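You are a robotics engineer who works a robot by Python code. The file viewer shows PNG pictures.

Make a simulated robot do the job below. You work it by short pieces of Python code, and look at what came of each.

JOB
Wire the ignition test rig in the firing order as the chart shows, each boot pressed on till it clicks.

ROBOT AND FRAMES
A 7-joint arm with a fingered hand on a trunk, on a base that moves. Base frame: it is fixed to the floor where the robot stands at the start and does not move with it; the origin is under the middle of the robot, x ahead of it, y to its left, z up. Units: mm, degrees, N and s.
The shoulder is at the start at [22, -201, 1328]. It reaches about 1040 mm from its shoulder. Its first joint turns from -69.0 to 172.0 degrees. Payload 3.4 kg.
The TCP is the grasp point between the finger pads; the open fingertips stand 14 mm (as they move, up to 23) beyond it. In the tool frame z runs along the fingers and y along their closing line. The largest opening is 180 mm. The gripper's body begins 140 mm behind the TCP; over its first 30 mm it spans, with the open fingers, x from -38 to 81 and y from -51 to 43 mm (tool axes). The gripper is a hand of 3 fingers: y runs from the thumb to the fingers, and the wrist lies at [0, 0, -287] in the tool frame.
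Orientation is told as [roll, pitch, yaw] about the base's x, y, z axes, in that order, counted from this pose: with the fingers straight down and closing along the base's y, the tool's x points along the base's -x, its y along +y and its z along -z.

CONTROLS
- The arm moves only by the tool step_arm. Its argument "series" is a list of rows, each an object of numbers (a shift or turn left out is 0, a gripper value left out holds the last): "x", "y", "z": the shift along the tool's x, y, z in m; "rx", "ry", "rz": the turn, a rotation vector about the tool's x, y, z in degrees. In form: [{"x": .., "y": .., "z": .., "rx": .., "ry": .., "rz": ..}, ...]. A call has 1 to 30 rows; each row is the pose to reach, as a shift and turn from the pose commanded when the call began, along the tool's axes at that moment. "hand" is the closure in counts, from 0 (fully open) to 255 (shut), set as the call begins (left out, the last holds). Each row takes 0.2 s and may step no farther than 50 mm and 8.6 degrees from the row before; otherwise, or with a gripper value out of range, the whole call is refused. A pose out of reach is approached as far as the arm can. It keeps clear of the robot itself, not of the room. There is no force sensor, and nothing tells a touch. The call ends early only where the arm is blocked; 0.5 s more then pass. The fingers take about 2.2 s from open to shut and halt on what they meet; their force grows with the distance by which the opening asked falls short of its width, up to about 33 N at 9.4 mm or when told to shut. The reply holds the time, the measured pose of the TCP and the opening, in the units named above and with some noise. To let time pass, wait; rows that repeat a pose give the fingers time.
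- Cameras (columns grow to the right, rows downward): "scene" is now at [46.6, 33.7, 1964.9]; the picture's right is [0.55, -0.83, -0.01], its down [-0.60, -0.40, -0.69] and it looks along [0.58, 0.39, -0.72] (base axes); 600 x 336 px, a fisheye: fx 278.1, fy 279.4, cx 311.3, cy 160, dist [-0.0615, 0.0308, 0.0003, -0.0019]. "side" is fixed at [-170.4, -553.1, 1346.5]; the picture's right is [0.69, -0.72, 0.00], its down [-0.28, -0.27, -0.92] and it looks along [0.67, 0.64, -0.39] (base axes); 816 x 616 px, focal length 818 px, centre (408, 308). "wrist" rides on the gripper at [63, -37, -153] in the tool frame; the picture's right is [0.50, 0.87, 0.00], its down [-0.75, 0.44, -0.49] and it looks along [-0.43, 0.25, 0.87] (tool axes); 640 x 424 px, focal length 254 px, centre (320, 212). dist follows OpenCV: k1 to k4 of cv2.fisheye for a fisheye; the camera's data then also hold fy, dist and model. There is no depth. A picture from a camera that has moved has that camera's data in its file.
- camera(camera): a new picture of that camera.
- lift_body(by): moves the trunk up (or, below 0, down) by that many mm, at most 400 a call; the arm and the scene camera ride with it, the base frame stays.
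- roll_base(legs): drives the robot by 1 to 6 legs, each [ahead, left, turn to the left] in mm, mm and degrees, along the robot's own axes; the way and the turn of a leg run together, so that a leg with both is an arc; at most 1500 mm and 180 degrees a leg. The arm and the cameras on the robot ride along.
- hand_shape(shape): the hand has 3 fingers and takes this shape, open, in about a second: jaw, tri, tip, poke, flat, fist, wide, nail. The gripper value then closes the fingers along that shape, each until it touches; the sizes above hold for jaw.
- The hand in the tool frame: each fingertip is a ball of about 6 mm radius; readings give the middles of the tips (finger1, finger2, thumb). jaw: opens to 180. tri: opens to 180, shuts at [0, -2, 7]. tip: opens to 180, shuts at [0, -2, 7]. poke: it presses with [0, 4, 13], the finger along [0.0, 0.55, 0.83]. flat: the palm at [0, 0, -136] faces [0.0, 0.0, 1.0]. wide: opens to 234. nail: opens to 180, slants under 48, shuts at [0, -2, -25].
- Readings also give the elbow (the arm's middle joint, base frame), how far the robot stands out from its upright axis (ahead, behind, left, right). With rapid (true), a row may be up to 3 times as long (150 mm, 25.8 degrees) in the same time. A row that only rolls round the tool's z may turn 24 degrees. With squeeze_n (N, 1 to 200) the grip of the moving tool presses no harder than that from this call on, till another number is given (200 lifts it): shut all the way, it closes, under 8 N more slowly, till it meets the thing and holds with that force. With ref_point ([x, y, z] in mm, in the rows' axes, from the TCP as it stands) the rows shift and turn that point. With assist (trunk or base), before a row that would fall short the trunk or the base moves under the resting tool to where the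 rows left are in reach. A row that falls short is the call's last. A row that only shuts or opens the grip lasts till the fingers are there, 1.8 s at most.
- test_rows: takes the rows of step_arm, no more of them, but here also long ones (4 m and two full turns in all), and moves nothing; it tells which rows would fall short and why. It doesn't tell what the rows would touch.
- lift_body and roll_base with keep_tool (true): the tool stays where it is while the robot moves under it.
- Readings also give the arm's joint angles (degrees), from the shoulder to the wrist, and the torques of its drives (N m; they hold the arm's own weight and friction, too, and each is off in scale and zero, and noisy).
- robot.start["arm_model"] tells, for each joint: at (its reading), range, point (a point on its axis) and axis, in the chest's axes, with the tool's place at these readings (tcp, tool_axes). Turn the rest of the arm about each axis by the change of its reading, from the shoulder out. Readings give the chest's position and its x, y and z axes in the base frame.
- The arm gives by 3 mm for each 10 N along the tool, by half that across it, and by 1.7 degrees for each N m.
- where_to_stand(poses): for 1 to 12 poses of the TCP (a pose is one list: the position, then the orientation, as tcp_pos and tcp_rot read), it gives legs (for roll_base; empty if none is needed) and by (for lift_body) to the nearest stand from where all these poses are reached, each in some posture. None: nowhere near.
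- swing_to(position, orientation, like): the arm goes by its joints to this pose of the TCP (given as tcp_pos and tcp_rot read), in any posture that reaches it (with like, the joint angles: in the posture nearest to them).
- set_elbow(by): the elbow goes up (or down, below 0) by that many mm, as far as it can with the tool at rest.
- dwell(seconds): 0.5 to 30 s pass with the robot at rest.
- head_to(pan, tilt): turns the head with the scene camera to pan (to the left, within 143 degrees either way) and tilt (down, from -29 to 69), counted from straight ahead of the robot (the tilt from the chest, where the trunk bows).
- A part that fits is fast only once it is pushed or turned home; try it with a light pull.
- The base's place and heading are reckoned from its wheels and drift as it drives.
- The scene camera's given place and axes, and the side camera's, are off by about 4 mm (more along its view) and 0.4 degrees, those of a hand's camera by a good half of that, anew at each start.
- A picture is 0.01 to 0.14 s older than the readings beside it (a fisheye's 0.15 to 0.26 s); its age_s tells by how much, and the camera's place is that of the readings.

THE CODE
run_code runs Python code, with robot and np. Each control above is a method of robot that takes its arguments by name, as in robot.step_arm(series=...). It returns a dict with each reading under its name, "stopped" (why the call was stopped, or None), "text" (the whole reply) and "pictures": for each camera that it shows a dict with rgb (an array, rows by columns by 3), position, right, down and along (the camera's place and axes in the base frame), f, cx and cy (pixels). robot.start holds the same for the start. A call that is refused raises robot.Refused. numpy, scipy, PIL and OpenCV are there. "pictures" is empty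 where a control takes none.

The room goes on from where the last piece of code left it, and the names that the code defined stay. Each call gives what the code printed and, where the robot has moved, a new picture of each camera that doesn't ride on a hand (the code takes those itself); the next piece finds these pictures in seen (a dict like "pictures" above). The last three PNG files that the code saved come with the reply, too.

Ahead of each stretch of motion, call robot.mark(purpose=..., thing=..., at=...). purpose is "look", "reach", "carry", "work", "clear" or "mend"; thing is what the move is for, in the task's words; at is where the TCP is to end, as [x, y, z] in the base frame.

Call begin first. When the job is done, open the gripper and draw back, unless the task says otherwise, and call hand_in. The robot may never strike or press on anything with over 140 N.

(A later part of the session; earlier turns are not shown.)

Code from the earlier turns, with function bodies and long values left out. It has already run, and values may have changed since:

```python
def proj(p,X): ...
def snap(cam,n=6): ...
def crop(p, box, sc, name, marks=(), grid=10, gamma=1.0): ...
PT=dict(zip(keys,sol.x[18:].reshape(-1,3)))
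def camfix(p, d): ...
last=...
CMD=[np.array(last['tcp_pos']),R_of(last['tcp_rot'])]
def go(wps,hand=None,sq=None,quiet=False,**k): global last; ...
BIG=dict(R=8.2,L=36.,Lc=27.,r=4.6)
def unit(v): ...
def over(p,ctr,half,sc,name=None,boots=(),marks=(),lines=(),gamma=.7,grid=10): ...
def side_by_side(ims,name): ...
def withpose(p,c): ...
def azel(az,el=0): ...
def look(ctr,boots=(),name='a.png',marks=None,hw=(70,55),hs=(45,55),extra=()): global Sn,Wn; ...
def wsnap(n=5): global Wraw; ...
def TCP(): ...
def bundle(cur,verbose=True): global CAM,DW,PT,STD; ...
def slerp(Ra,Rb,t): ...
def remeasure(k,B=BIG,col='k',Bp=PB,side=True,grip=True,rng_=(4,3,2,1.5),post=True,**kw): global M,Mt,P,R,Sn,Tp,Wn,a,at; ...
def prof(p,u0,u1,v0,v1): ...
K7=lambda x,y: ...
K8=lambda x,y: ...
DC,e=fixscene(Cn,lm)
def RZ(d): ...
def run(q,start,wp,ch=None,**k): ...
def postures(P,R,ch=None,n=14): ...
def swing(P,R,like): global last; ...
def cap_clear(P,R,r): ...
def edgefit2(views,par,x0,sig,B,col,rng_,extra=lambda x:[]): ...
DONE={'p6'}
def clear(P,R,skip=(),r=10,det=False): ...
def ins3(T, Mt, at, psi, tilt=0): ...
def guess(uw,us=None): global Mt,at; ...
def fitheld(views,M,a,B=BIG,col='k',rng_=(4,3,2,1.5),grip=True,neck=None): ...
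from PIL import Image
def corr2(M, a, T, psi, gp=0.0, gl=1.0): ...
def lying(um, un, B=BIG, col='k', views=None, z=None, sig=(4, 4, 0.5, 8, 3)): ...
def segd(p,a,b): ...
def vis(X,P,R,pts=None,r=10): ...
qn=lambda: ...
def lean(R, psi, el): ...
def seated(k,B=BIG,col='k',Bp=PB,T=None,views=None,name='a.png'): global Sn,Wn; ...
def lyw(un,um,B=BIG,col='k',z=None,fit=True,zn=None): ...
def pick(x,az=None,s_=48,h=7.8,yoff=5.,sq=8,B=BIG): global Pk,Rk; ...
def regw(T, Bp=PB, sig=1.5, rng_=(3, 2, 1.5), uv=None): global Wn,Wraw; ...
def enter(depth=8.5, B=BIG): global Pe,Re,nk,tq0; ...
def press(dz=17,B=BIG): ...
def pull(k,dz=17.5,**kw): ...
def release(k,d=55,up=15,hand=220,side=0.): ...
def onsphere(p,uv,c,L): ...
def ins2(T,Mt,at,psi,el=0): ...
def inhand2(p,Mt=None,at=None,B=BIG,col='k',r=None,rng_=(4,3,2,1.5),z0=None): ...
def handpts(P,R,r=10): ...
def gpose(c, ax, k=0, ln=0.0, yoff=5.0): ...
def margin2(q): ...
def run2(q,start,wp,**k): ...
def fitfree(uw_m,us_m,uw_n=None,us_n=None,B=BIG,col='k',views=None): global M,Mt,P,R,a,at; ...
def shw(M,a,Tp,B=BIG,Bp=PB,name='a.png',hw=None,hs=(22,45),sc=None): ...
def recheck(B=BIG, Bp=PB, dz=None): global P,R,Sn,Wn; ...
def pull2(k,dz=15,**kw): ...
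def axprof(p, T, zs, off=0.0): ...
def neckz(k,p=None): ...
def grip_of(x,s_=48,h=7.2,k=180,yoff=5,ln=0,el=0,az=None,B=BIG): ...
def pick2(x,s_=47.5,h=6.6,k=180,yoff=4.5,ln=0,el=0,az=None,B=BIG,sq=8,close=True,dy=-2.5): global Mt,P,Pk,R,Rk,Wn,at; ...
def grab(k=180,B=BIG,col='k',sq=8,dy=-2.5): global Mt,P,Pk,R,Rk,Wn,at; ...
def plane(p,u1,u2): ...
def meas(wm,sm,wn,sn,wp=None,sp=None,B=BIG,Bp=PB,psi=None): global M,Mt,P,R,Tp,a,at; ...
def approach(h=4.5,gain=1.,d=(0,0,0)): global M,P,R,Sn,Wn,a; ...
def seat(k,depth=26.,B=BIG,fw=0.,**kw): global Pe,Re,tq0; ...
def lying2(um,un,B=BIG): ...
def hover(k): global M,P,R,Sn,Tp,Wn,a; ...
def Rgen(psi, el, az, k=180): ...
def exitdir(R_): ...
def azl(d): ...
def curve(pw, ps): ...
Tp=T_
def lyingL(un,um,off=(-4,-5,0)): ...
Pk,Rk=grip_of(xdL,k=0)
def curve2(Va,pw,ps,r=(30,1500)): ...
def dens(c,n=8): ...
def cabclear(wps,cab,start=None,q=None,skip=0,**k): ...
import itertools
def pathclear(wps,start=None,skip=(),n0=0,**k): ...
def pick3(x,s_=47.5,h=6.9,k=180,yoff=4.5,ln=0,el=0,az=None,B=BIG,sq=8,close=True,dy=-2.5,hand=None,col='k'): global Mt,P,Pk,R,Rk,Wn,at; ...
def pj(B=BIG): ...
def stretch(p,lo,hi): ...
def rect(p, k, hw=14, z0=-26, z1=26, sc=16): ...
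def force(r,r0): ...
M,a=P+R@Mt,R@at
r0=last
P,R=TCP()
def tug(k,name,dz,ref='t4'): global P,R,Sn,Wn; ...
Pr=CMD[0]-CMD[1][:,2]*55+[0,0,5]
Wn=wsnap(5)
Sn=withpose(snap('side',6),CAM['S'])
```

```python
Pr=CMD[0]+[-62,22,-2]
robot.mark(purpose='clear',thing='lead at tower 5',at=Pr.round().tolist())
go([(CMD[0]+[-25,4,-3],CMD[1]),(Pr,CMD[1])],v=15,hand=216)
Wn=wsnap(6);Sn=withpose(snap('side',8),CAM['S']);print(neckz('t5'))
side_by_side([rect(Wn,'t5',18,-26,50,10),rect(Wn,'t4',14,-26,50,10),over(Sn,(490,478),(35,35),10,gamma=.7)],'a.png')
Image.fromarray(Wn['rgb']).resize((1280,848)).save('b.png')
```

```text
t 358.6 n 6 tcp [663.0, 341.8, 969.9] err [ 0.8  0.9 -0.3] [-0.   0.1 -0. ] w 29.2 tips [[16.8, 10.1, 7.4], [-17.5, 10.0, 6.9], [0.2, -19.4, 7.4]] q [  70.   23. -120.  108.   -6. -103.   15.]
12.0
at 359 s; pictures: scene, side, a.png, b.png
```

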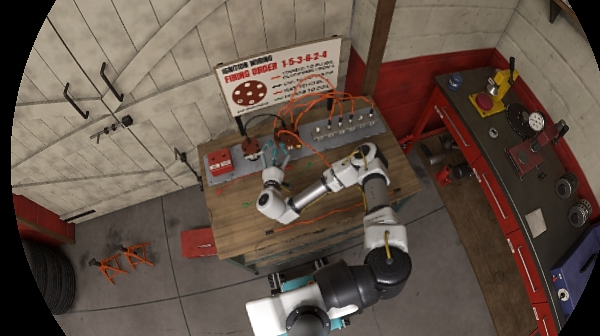

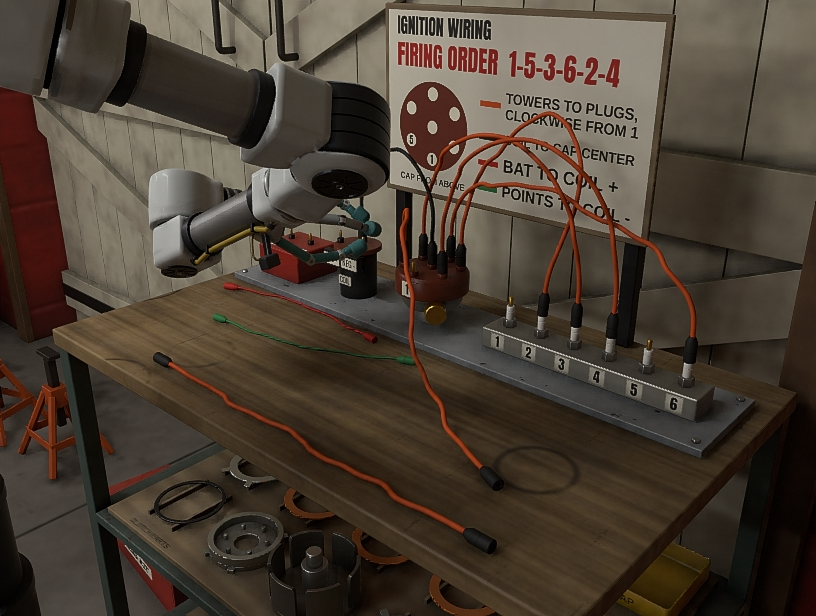

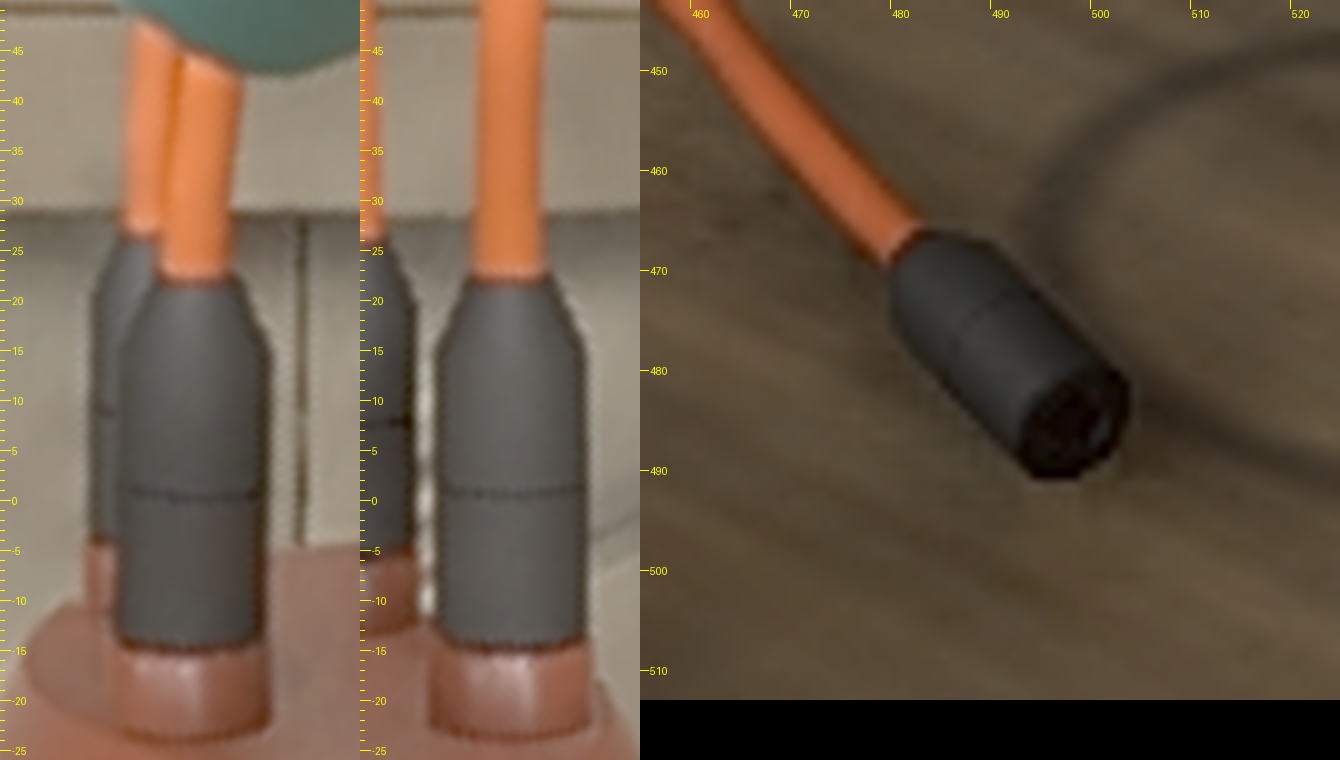

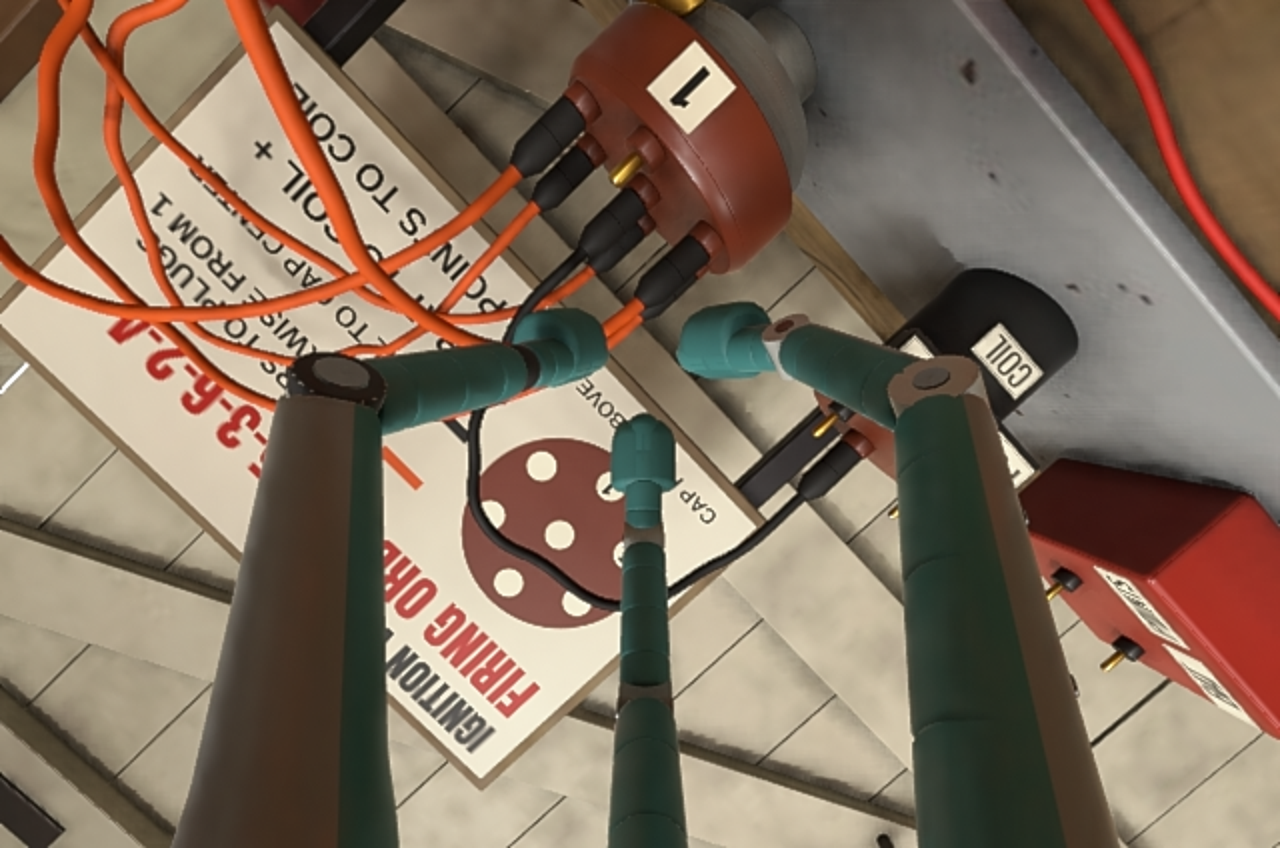

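```python
x=lying2((498.3,485),(481,467.7))
Sx=withpose(snap('side',4),CAM['S'])
ps=[(405,238),(406,212),(403,230),(408,270),(413,300),(411,340),(425,375),(441,405),(445,425),(462,447),(481,468)]
C=snap('scene',6);Cf=camfix(C,DC);crop(C,(255,110,385,200),9,'b.png',gamma=.8)
cv=curve([(250,172),(220,165),(190,140),(165,100),(140,50),(120,5)],ps[1:]);print(cv.round())
```

```text
boot [ 463.7  -89.6  807.  -107.    -4.5] neck [473.9 -56.3 809.8]
[[ 708.  288. 1000.]
 [ 691.  272. 1010.]
 [ 670.  253. 1008.]
 [ 650.  238.  997.]
 [ 635.  221.  986.]
 [ 625.  210.  977.]]
at 359 s; pictures: b.png
```

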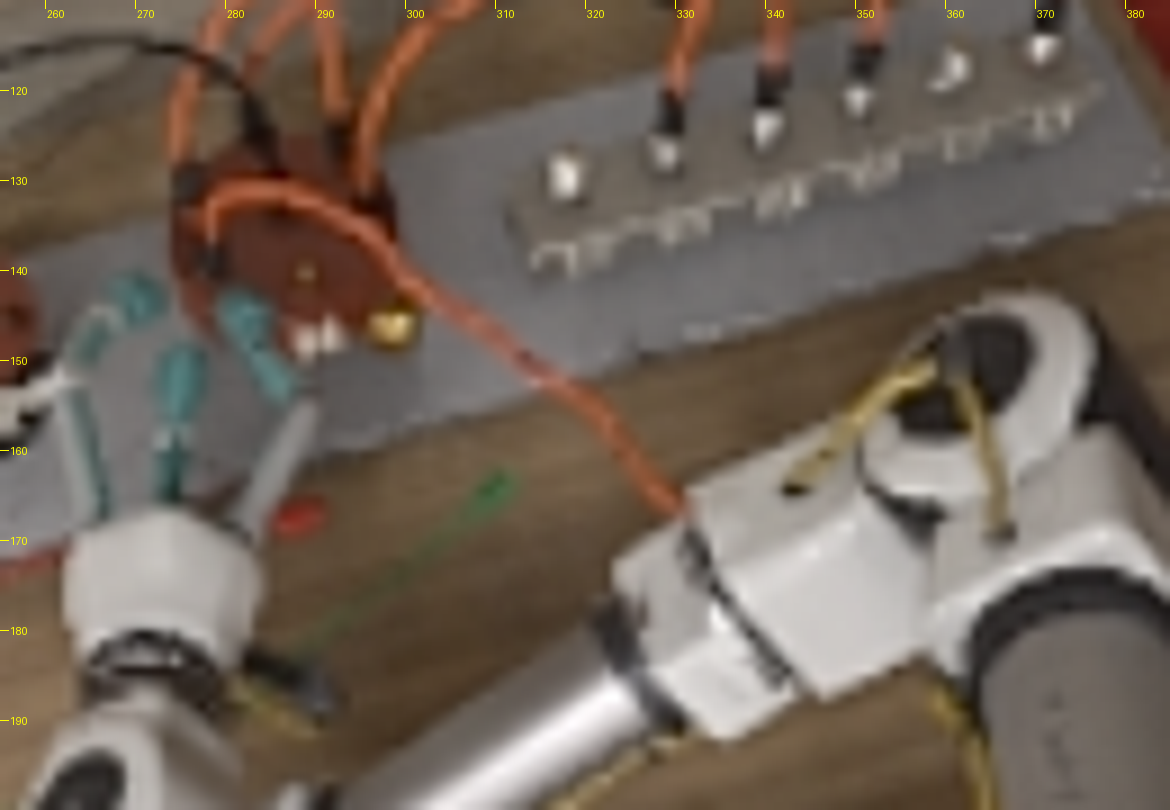

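```python
cvb=curve2(Cf,[(312,149),(321,156),(330,167)],ps[4:],(900,1500));print(cvb.round())
cab=np.vstack([PT['t5']+[0,0,22],[728,308,980],cv,cvb,[500,20,825],[474,-56,810]])
Pk_,Rk_=grip_of(x,k=180,h=7.5,az=-109)
for pm,el,ps_ in itertools.product([(560,190,1010),(530,170,980),(560,150,1020),(510,170,950)],(60,72),(-30,)):
    Pm=np.array(pm,float);Rm=lean(slerp(CMD[1],Rk_,.5),ps_,el)
    wps=[(CMD[0]+[-55,-25,15],lean(slerp(CMD[1],Rm,.35),-18,38)),(Pm,Rm),(Pk_+[10,30,95],slerp(Rm,Rk_,.8)),(Pk_+[0,0,28],Rk_)]
    cc=cabclear(wps,cab);print(pm,el,ps_,run2(qn(),CMD,wps)[:2],min(c[0] for c in cc[:-2]),len(cc))
```

```text
[[641. 189. 912.]
 [593. 165. 919.]
 [635.  93. 688.]]
(560, 190, 1010) 60 -30 (array([  85.9,   77.2, -116.6,  111.4,   76.7,  -61.6, -122.9]), {'mg': 8, 'mx': 10, 'err': 0.0, 'q6': 62, 'ez': 1191, 'tot': 429}) 49 19
(560, 190, 1010) 72 -30 (array([  82.1,   77.6, -112.2,  111.3,   76.2,  -62.5, -123.1]), {'mg': 12, 'mx': 11, 'err': 0.0, 'q6': 63, 'ez': 1191, 'tot': 427}) 48 20
(530, 170, 980) 60 -30 (array([  87.7,   77. , -118.8,  111.4,   76.9,  -61.1, -122.8]), {'mg': 4, 'mx': 13, 'err': 0.0, 'q6': 61, 'ez': 1192, 'tot': 430}) 57 18
(530, 170, 980) 72 -30 (array([  83.6,   77.4, -113.9,  111.4,   76.4,  -62.2, -123.1]), {'mg': 9, 'mx': 11, 'err': 0.0, 'q6': 62, 'ez': 1192, 'tot': 423}) 58 19
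(560, 150, 1020) 60 -30 (array([  86.3,   77.2, -117.1,  111.4,   76.8,  -61.5, -122.9]), {'mg': 7, 'mx': 11, 'err': 0.0, 'q6': 61, 'ez': 1191, 'tot': 432}) 44 19
(560, 150, 1020) 72 -30 (array([  82.7,   77.5, -112.9,  111.3,   76.3,  -62.4, -123.1]), {'mg': 11, 'mx': 12, 'err': 0.0, 'q6': 62, 'ez': 1191, 'tot': 432}) 45 19
(510, 170, 950) 60 -30 (array([  89.2,   76.9, -120.5,  111.4,   77.1,  -60.7, -122.7]), {'mg': 4, 'mx': 14, 'err': 0.0, 'q6': 61, 'ez': 1192, 'tot': 433}) 59 18
(510, 170, 950) 72 -30 (array([  84.6,   77.3, -115.1,  111.4,   76.5,  -61.9, -123. ]), {'mg': 7, 'mx': 12, 'err': 0.0, 'q6': 62, 'ez': 1192, 'tot': 420}) 58 19
at 359 s; pictures: none, as the robot has not moved
```

```python
cab=np.vstack([PT['t5']+[0,0,22],[728,308,980],cv,[585,160,930],[545,85,865],[500,15,825],[474,-56,810]])
Pm=np.array((555,185,1005.));Rm=lean(slerp(CMD[1],Rk_,.5),-30,72)
wps=[(CMD[0]+[-55,-25,15],lean(slerp(CMD[1],Rm,.35),-18,38)),(Pm,Rm),(Pk_+[10,30,95],slerp(Rm,Rk_,.8)),(Pk_+[0,0,28],Rk_)]
cc=cabclear(wps,cab);print(cc)
assert min(c[0] for c in cc[:-2])>25
robot.mark(purpose='reach',thing='free boot of the lead from tower 5',at=Pk_.round().tolist())
go(wps,hand=218)
look(x[:3]-azel(x[3])*30,boots=[(x[:3],azel(x[3]),BIG)])
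print(proj(Wn,x[:3]),proj(Wn,x[:3]-azel(x[3])*35))
```

```text
[(63, 152), (70, 159), (71, 164), (70, 167), (66, 167), (61, 164), (55, 161), (49, 158), (49, 157), (54, 159), (62, 163), (69, 167), (78, 173), (84, 178), (89, 182), (85, 184), (77, 183), (58, 172), (30, 148), (17, 136)]
t 363.8 n 20 tcp [471.8, -40.1, 842.0] err [-1.7  2.2  0.1] [0.  0.1 0.1] w 24.9 tips [[16.7, 9.7, 8.1], [-16.1, 8.9, 8.4], [0.0, -19.0, 6.7]] q [  80.   78. -109.  113.   75.  -64. -122.]
[346.  115.3] [322.2 158.9]
at 364 s; pictures: scene, side, a.png
```

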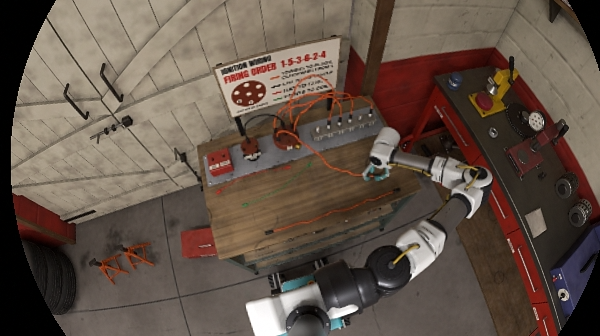

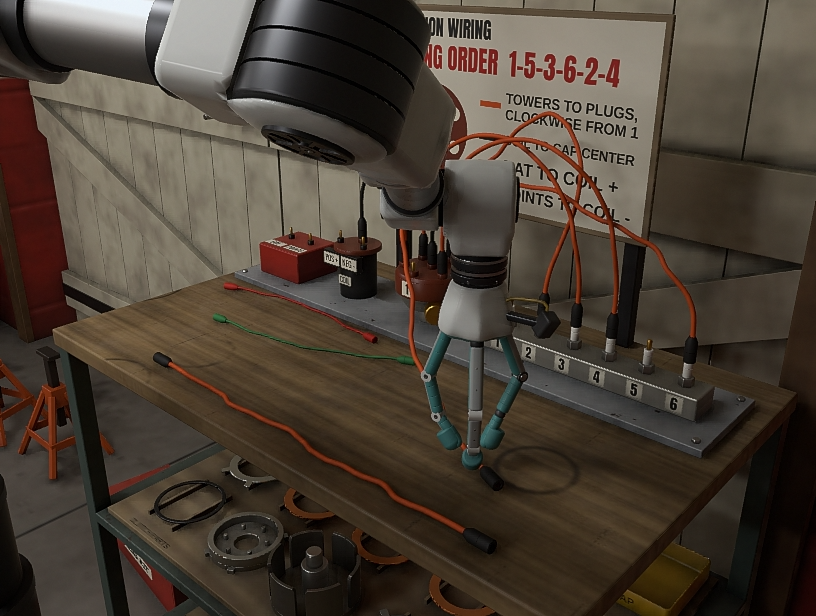

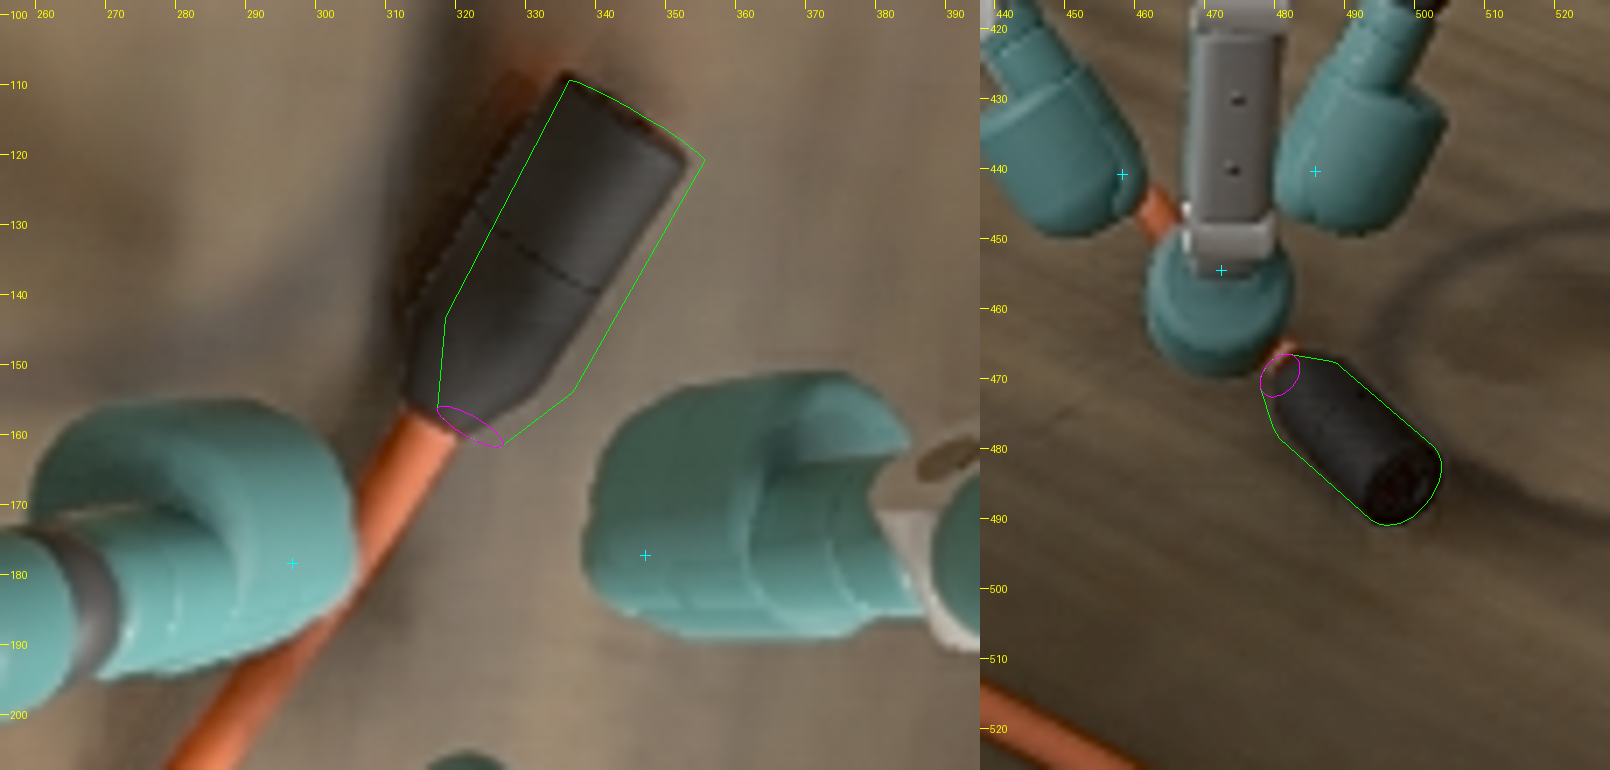

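```python
x=lyw((316.6,157.6),(344.2,115),zn=808.5)
pick3(x,k=180,h=7.0,az=x[3]-3)
```

```text
neck [478.4 -56.9 808.5] mouth [465.  -89.6 807. ] len 35.4 az -112.2
edges [130] res 0.33 [ 465.6  -89.7  806.9 -109.8   -0.7]
E [-1.4 -1.   1.4]
t 365.0 n 4 tcp [480.0, -42.2, 815.1] err [0.4 0.2 2.1] [ 0.1  0.1 -0.1] w 25.2 tips [[17.2, 10.8, 7.7], [-16.1, 8.9, 8.4], [0.0, -19.0, 6.7]] q [  79.   75. -113.  109.   74.  -60. -118.]
[12.53, 0.8, 7.58, -0.43, -0.77, 0.05, -0.08]
t 367.5 n 9 tcp [481.7, -42.6, 814.0] err [-0.2  0.8  1. ] [ 0.   0.1 -0.2] w 4.7 tips [[7.5, 6.3, 7.2], [-5.7, 6.9, 6.5], [0.3, -9.6, 6.9]] q [  79.   74. -112.  108.   75.  -60. -118.]
edges [111] res 0.37 in hand: mouth [48.2 -5.1  9.3] axis [99.6 -5.9  5.9] at grip [ 0.  -2.3  6.4]
[-1.9 -2.2  2.2] [12.57, 0.22, 7.07, -1.31, -0.92, 0.26, -0.16]
at 368 s; pictures: scene, side, a.png
```

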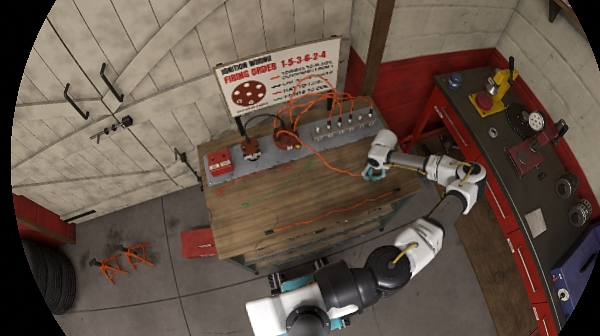

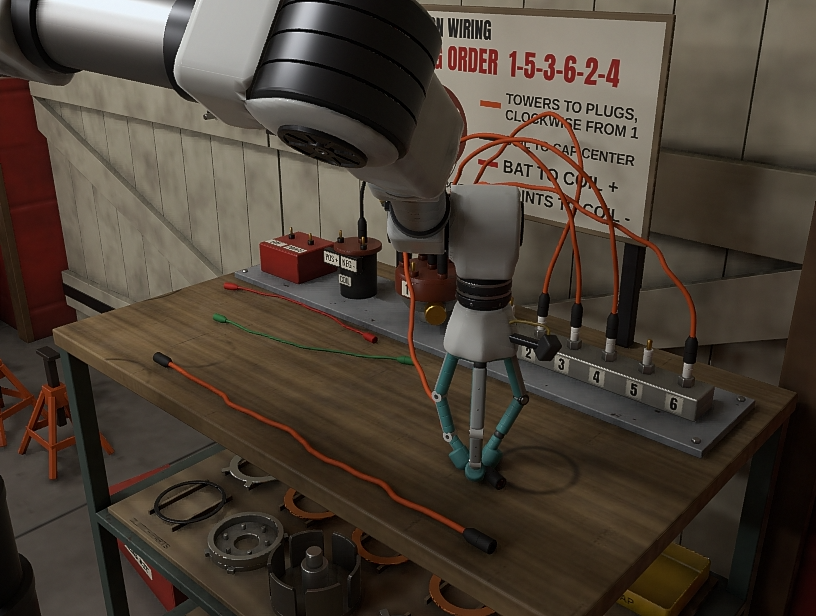

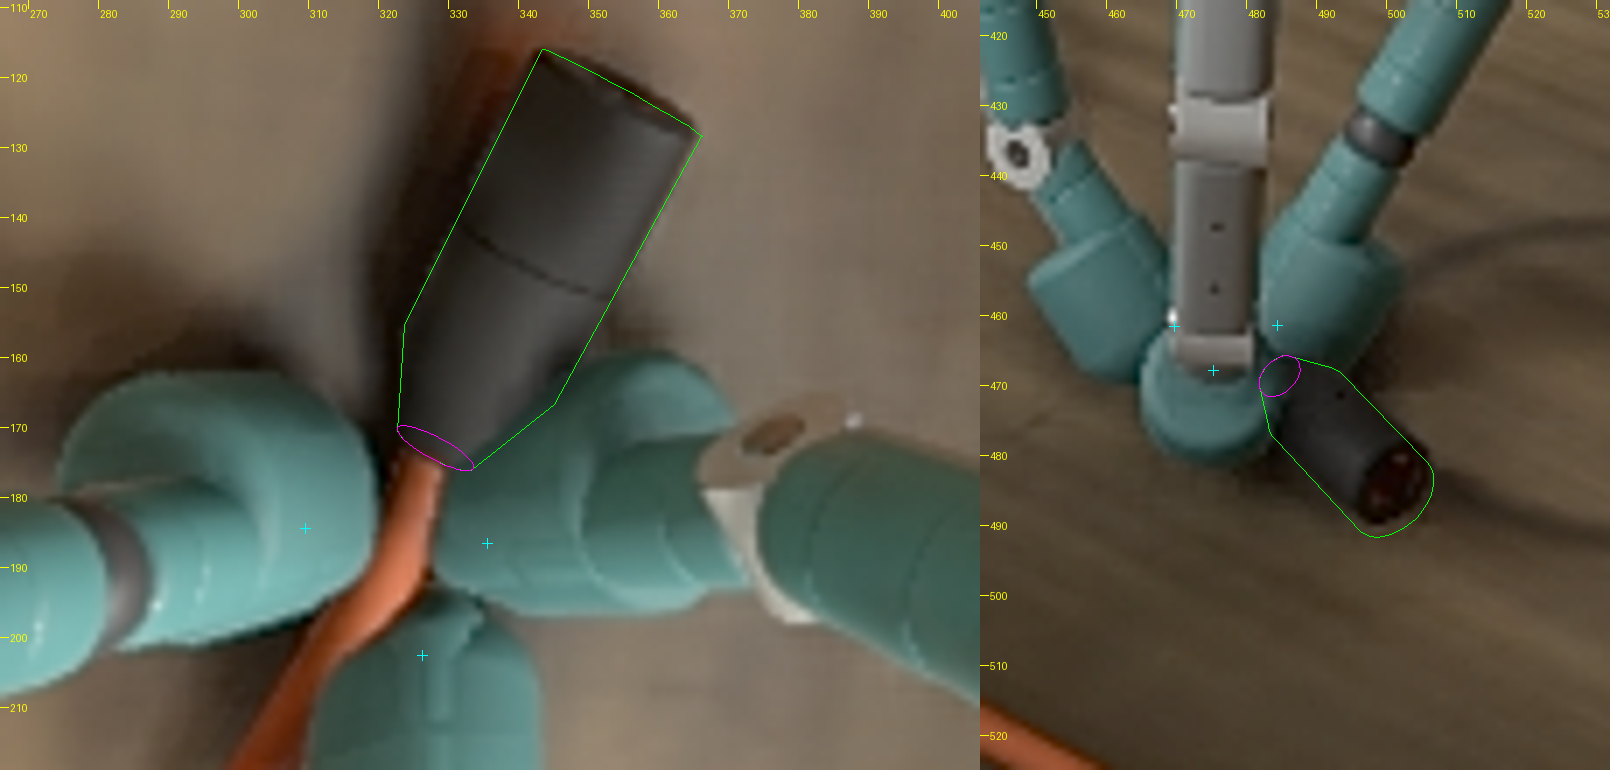

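```python
Mt=np.array([47.,-13.,13.5]);at=unit(Mt-[0,-1.5,7])
for psi in (-27,-22,-17):
    Pi,Ri=ins3(PT['p5']+[0,0,14],Mt,at,psi,0)
    w2=[(Pk+[3,0,45],Rk),(np.array([585,-68,935.]),lean(slerp(Rk,Ri,.4),-25,55)),(Pi+[-50,10,15],slerp(Rk,Ri,.9)),(Pi,Ri)]
    q2,info,pts=run2(qn(),CMD,w2);print(psi,Pi.round(),q2.round(),info,'vis',vis(PT['p5'],Pi,Ri,pts),clear(Pi-[0,0,30],Ri,skip=('p5',)),np.degrees(np.arcsin(-Ri[2,2])).round())
print(pathclear(w2))
```

```text
-27 [ 760. -100.  956.] [  56.   59. -101.   79.  -34.  -59.   60.] {'mg': 24, 'mx': 13, 'err': 0.0, 'q6': 42, 'ez': 1196, 'tot': 477} vis (np.float64(22.9), 168) [('p4', 9.1), ('p6', 35.7), ('blk', 45.8)] 8.0
-22 [ 759. -101.  956.] [  55.   62. -100.   78.  -41.  -53.   64.] {'mg': 24, 'mx': 14, 'err': 0.0, 'q6': 36, 'ez': 1201, 'tot': 496} vis (np.float64(18.1), 151) [('p4', 13.1), ('p6', 34.5), ('blk', 47.0)] 8.0
-17 [ 759. -101.  956.] [ 54.  64. -99.  76. -49. -47.  70.] {'mg': 24, 'mx': 17, 'err': 0.0, 'q6': 30, 'ez': 1206, 'tot': 522} vis (np.float64(11.9), 132) [('p4', 16.9), ('p6', 32.8), ('blk', 48.0)] 8.0
[('table', 17.2), ('table', 50.5), ('table', 74.1), ('table', 85.8), ('table', 94.0), ('table', 100.4), ('table', 105.7), ('table', 110.3), ('table', 114.7), ('table', 118.9), ('table', 123.4), ('table', 128.2), ('p4', 127.4), ('p4', 119.8), ('p4', 112.7), ('p4', 105.8), ('p4', 97.5), ('p4', 86.4), ('p4', 75.0), ('p4', 63.6), ('p4', 39.6), ('p4', 25.1)]
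at 368 s; pictures: none, as the robot has not moved
```

```python
Pi,Ri=ins3(PT['p5']+[1.5,1.5,13],Mt,at,-20,0)
w2=[(Pk+[3,0,45],Rk),(np.array([585,-68,935.]),lean(slerp(Rk,Ri,.4),-27,55)),(Pi+[-50,8,15],slerp(Rk,Ri,.9)),(Pi,Ri)]
robot.mark(purpose='carry',thing='orange lead to plug 5',at=Pi.round().tolist())
go(w2,v=25,w=5.5);hover('p5');shw(M,a,Tp);pj()
```

```text
t 374.6 n 28 tcp [761.3, -98.5, 954.4] err [ 0.4  1.2 -0.2] [-0.1 -0.1 -0.1] w 3.4 tips [[9.1, 5.0, 8.1], [-4.5, 7.3, 7.4], [0.6, -8.7, 8.3]] q [ 54.  62. -98.  78. -44. -51.  65.]
[342. 116.] [651.1 330.5] [325.7 170.9] [654.2 306.1] [347.6  92.4] [649.7 340. ]
at 375 s; pictures: scene, side, a.png
```

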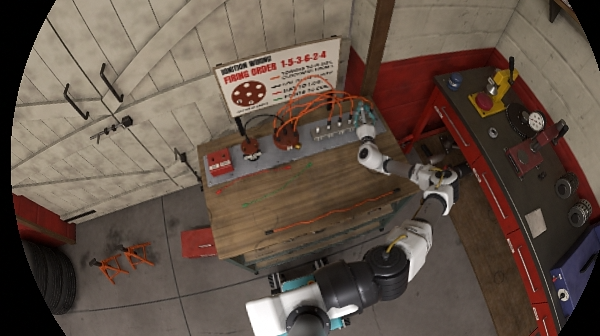

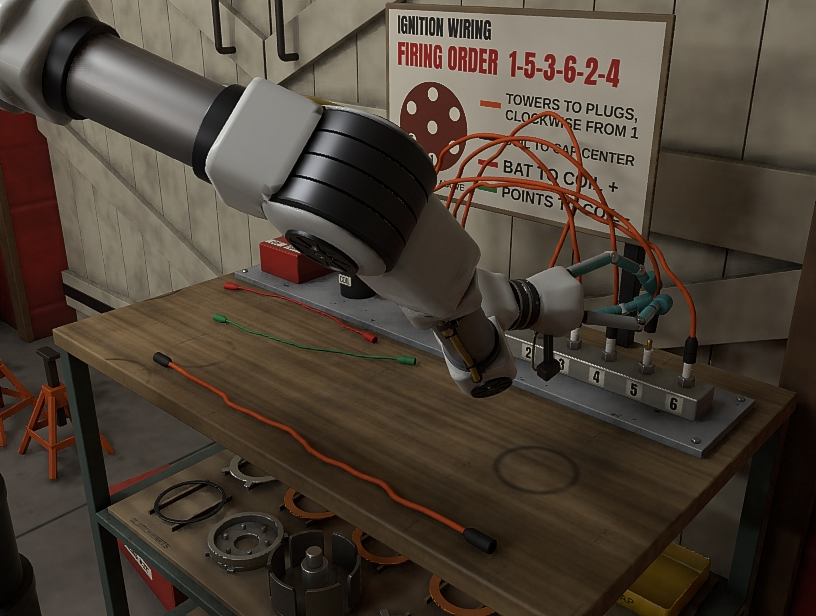

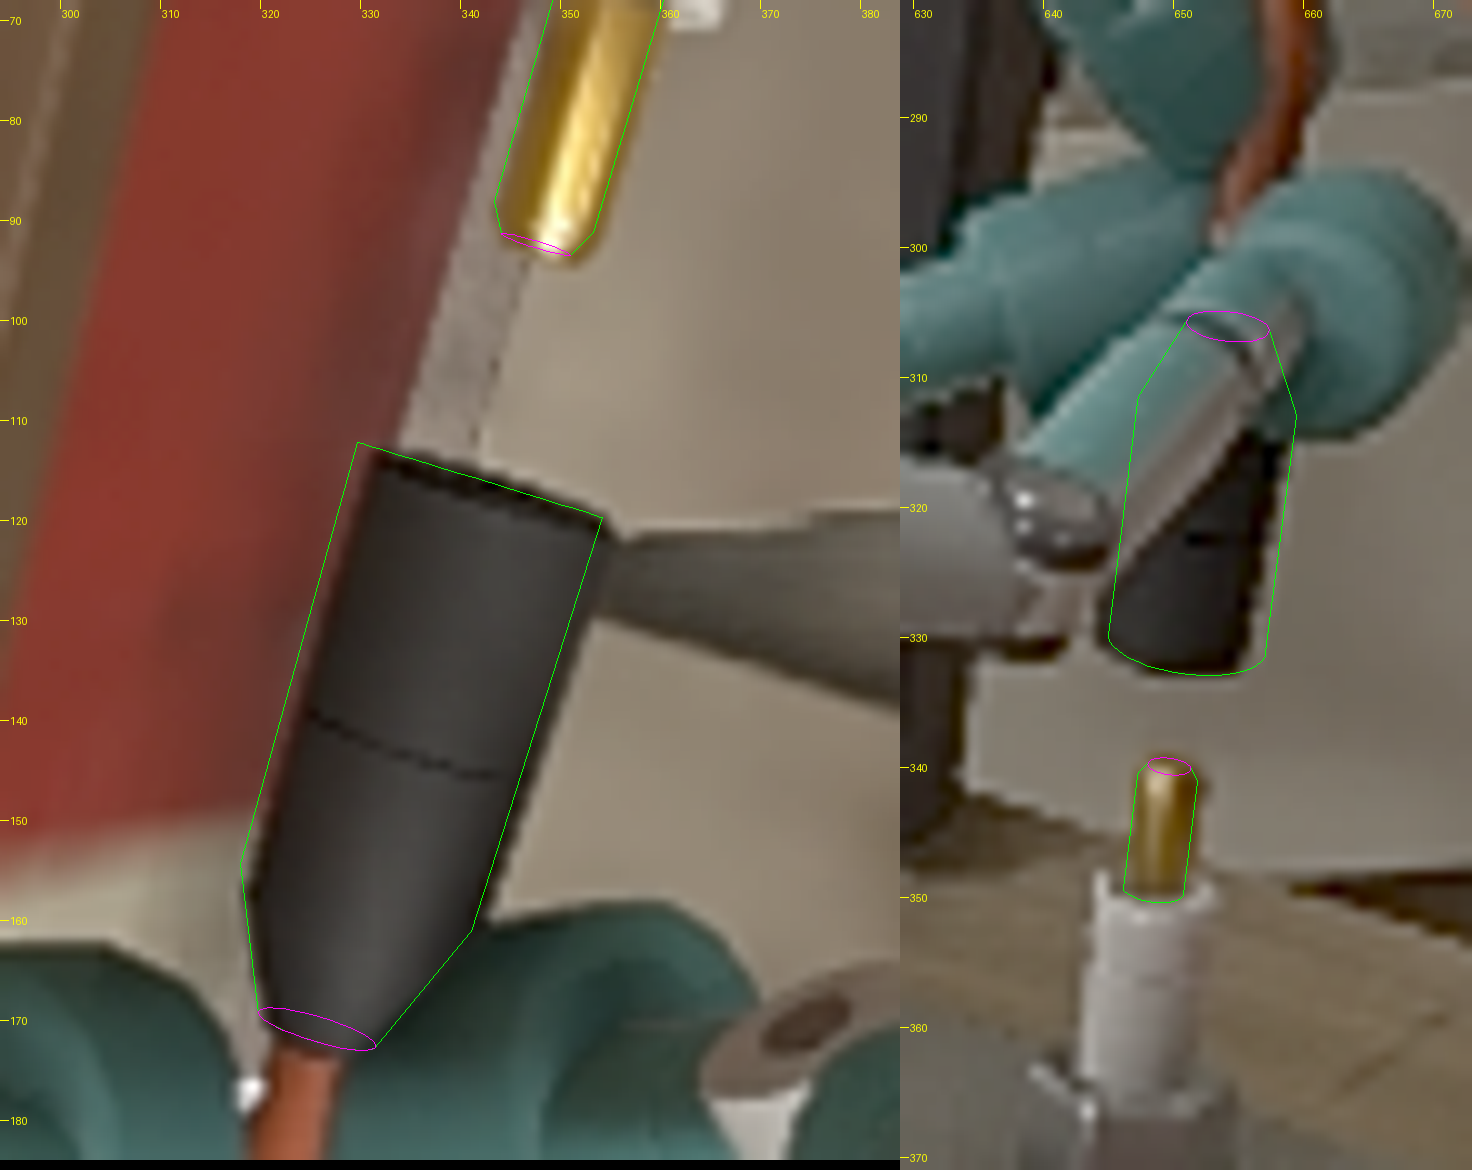

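```python
meas((343.6,116.9),(650.0,330.5),(326.2,171.8),(653.9,306.2),(348.6,93.2),(649.6,339.9))
approach(); shw(M,a,Tp); pj()
```

```text
mouth-post [ 0.1  1.2 13.2] post [ 765.9 -104.3  891.5] res [array([-0.1, -0.3]), array([-0. , -0.1])] [array([-0.1, -0.4]), array([-0. , -0.2])] 
lean along/left [-1.4  0.9] tool mouth [ 47.3 -12.2  12.3] neck [13.4 -4.4  8.6]
t 376.2 n 4 tcp [760.7, -99.9, 944.1] err [ 0.8 -0.2 -1.6] [ 0.   0.1 -0.2] w 3.5 tips [[7.7, 5.4, 7.7], [-3.5, 8.5, 6.3], [0.6, -8.7, 8.3]] q [ 52.  61. -98.  76. -46. -52.  66.]
[343.5 116.6] [649.4 336.4] [326.2 171.2] [652.5 312.1] [345.7 108. ] [649.6 339.7]
at 376 s; pictures: scene, side, a.png
```

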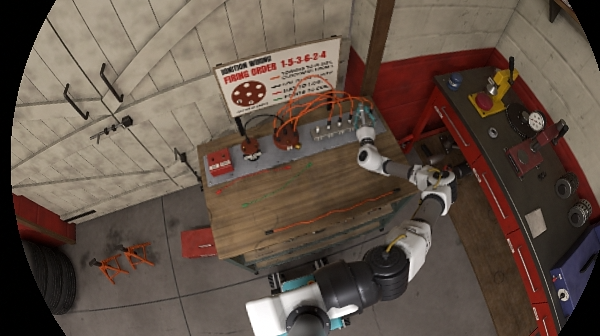

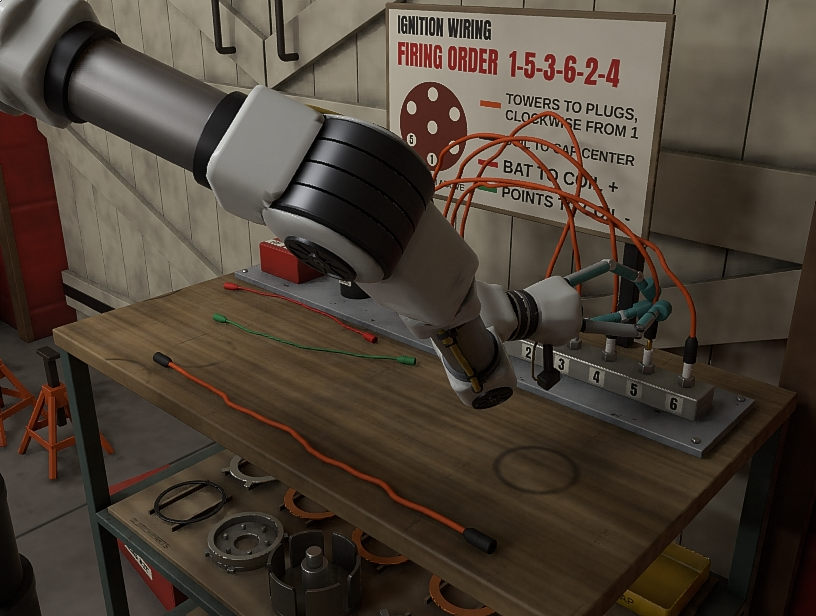

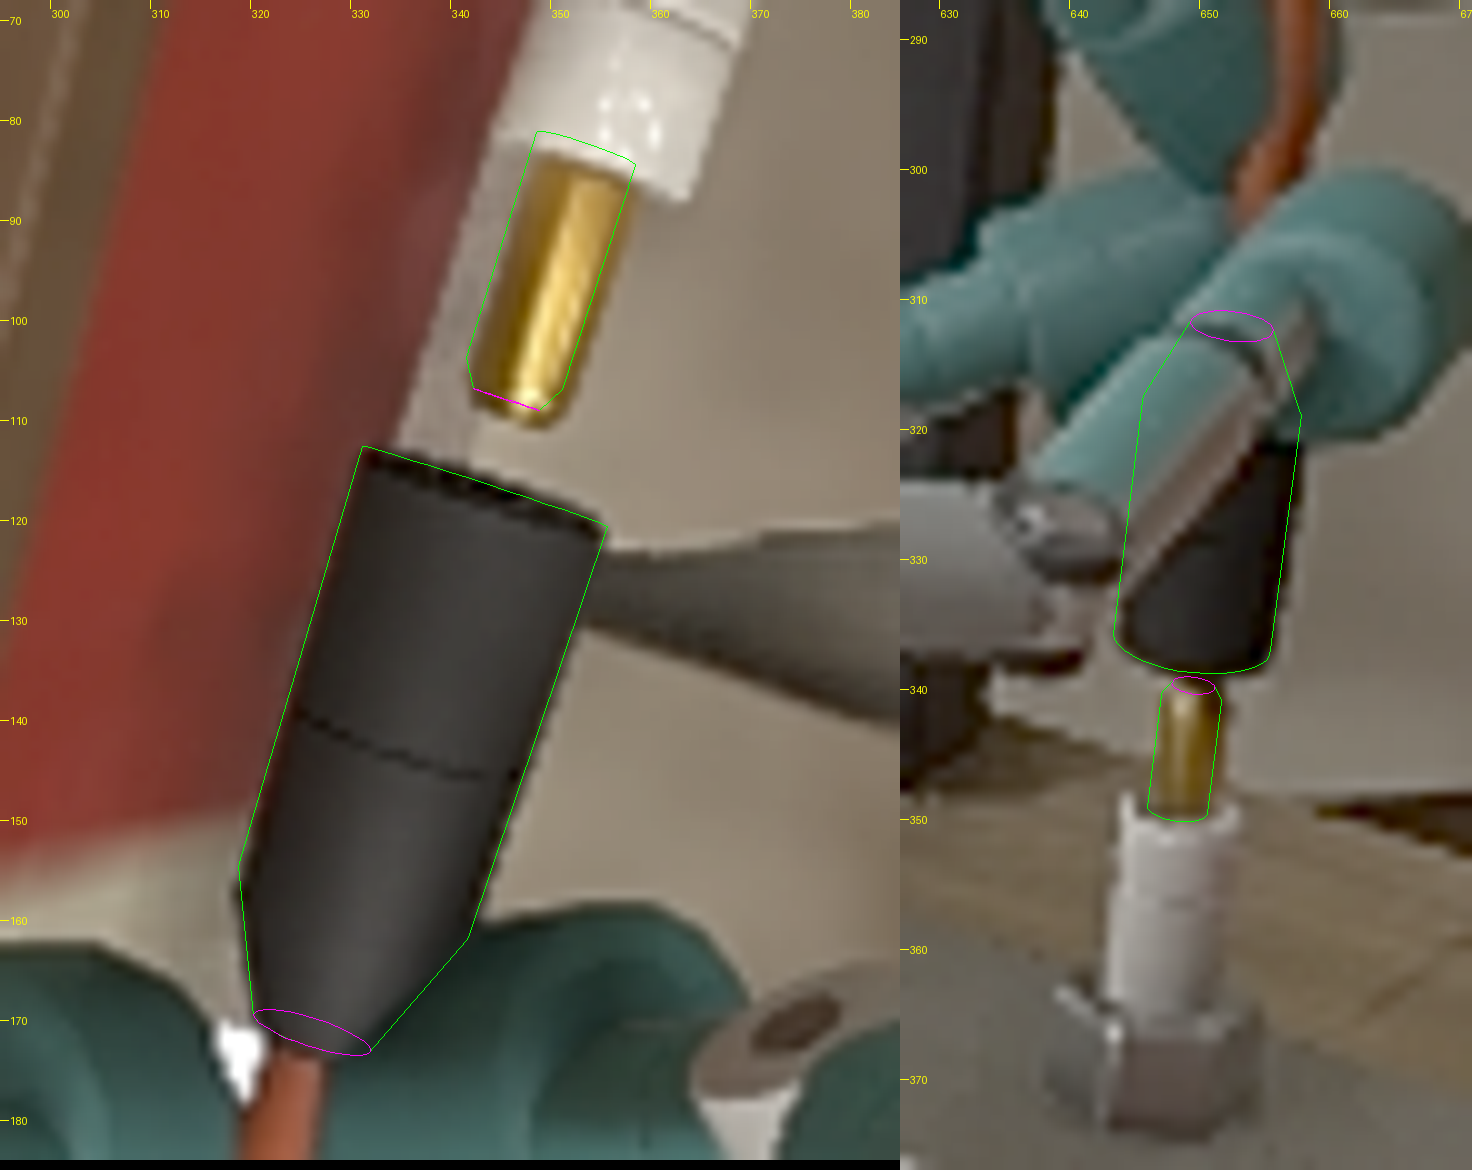

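```python
meas((343.4,116.8),(649.7,336.6),(326.2,171.6),(652.9,312.2),(346.0,109.8),(649.6,339.9))
def seat2(k,name,ref,depth=25.,**kw):
    global r0,Fp
    r0=last;seat(name,depth=depth,**kw);Fp=force(last,r0);print('force',Fp)
    side_by_side([rect(Wn,k,22,-26,50,12),rect(Wn,ref,14,-26,50,12),rect(Sn,k,22,-26,50,12)],'a.png')
seat2('p5','plug 5','p6')
```

```text
mouth-post [-0.3  0.1  4.5] post [ 765.8 -104.1  891.9] res [array([-0.1, -0.4]), array([-0.1, -0.2])] [array([-0.3, -1.1]), array([-0.2, -0.4])] 
lean along/left [-0.4 -0.3] tool mouth [ 47.3 -12.3  12.6] neck [13.4 -4.4  9. ]
t 378.3 n 9 tcp [760.3, -99.0, 924.2] err [0.4 0.9 8. ] [-0.2 -0.7 -0.2] w 3.4 tips [[7.7, 5.4, 7.7], [-3.5, 8.5, 6.3], [0.6, -8.7, 8.3]] q [ 50.  58. -98.  71. -48. -52.  70.]
mouth by hand - post [  2.   -1.9 -16.4] actual-cmd [ 0.9 -2.1  9.1] dtorq [-8.8 -2.9 -5.8  0.1  1.3  3.3  0.1]
force [  2.4  -0.6 -13.5]
at 378 s; pictures: scene, side, a.png
```

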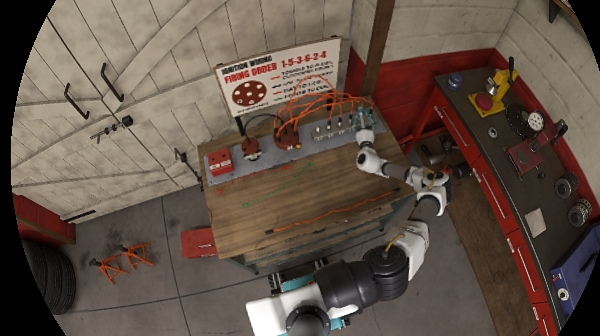

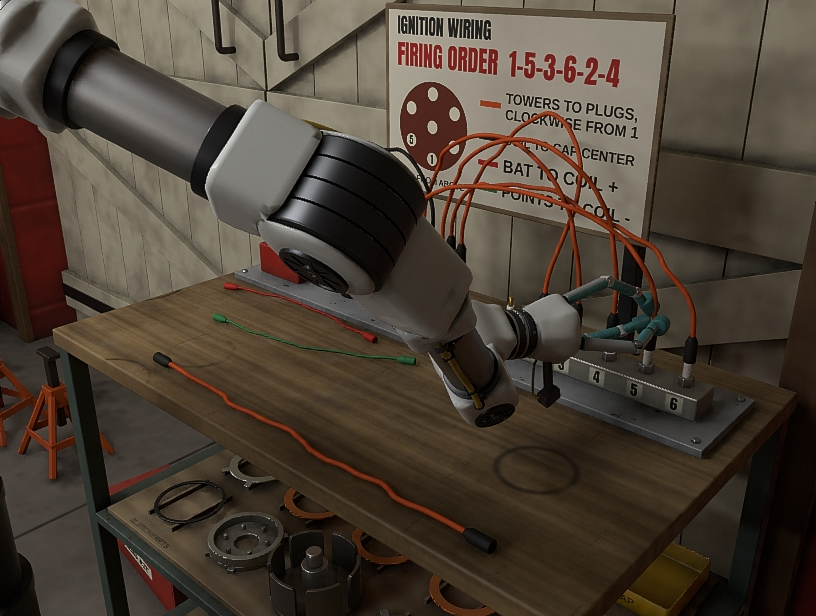

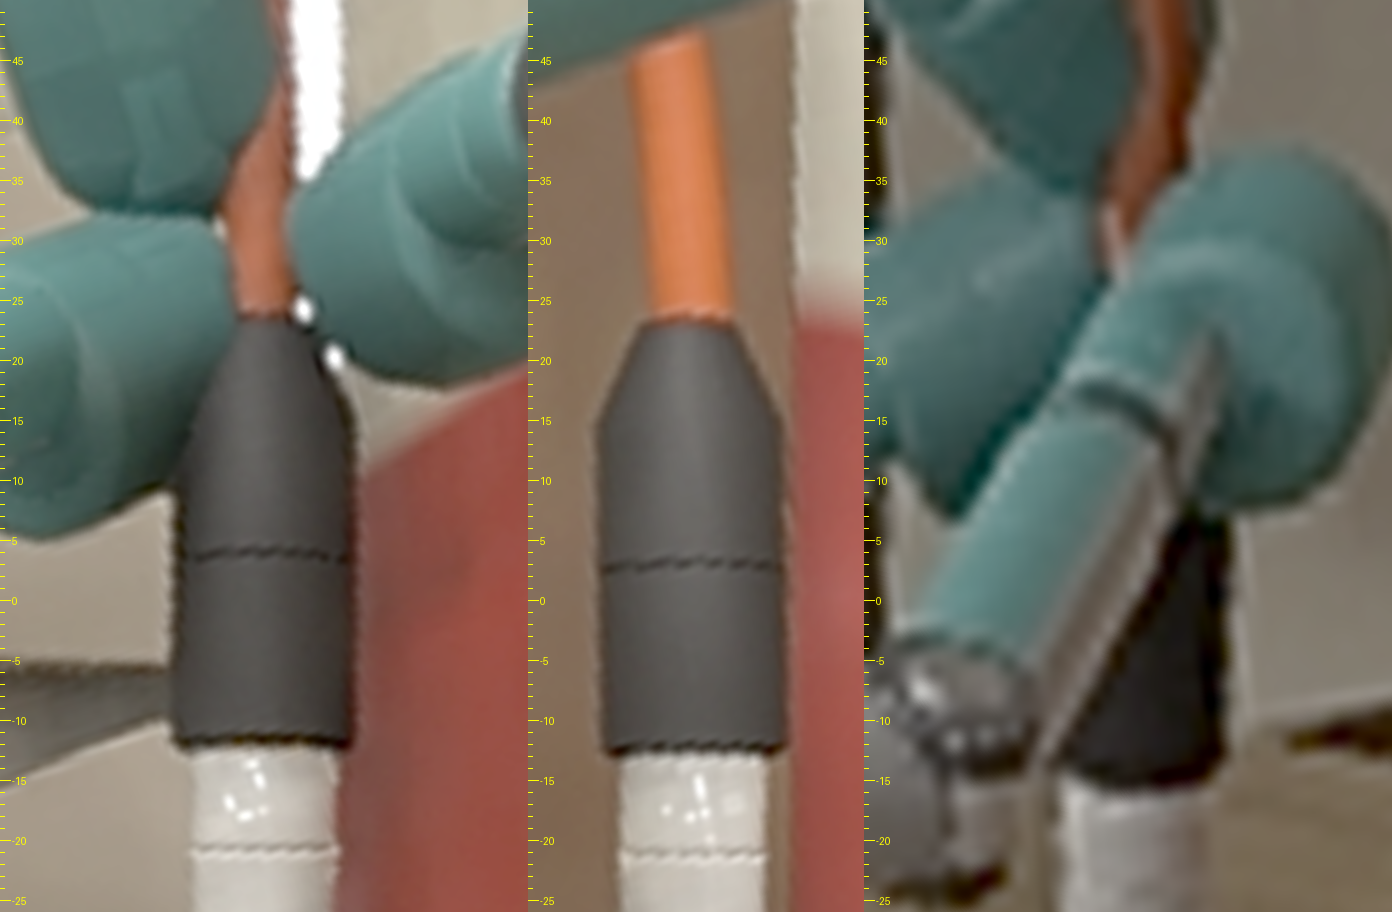

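```python
tug('p5','plug 5',16.7,'p6')
```

```text
t 379.5 n 4 tcp [760.0, -99.5, 929.6] err [ 0.1  0.4 -3.3] [-0.   0.3  0. ] w 3.4 tips [[7.7, 5.4, 7.7], [-3.1, 7.3, 6.3], [0.6, -8.7, 8.3]] q [ 52.  60. -99.  74. -46. -52.  68.]
[-0.1 -2.7 -4.4] force [ 0.2 -0.2  4.3]
at 379 s; pictures: scene, side, b.png
```

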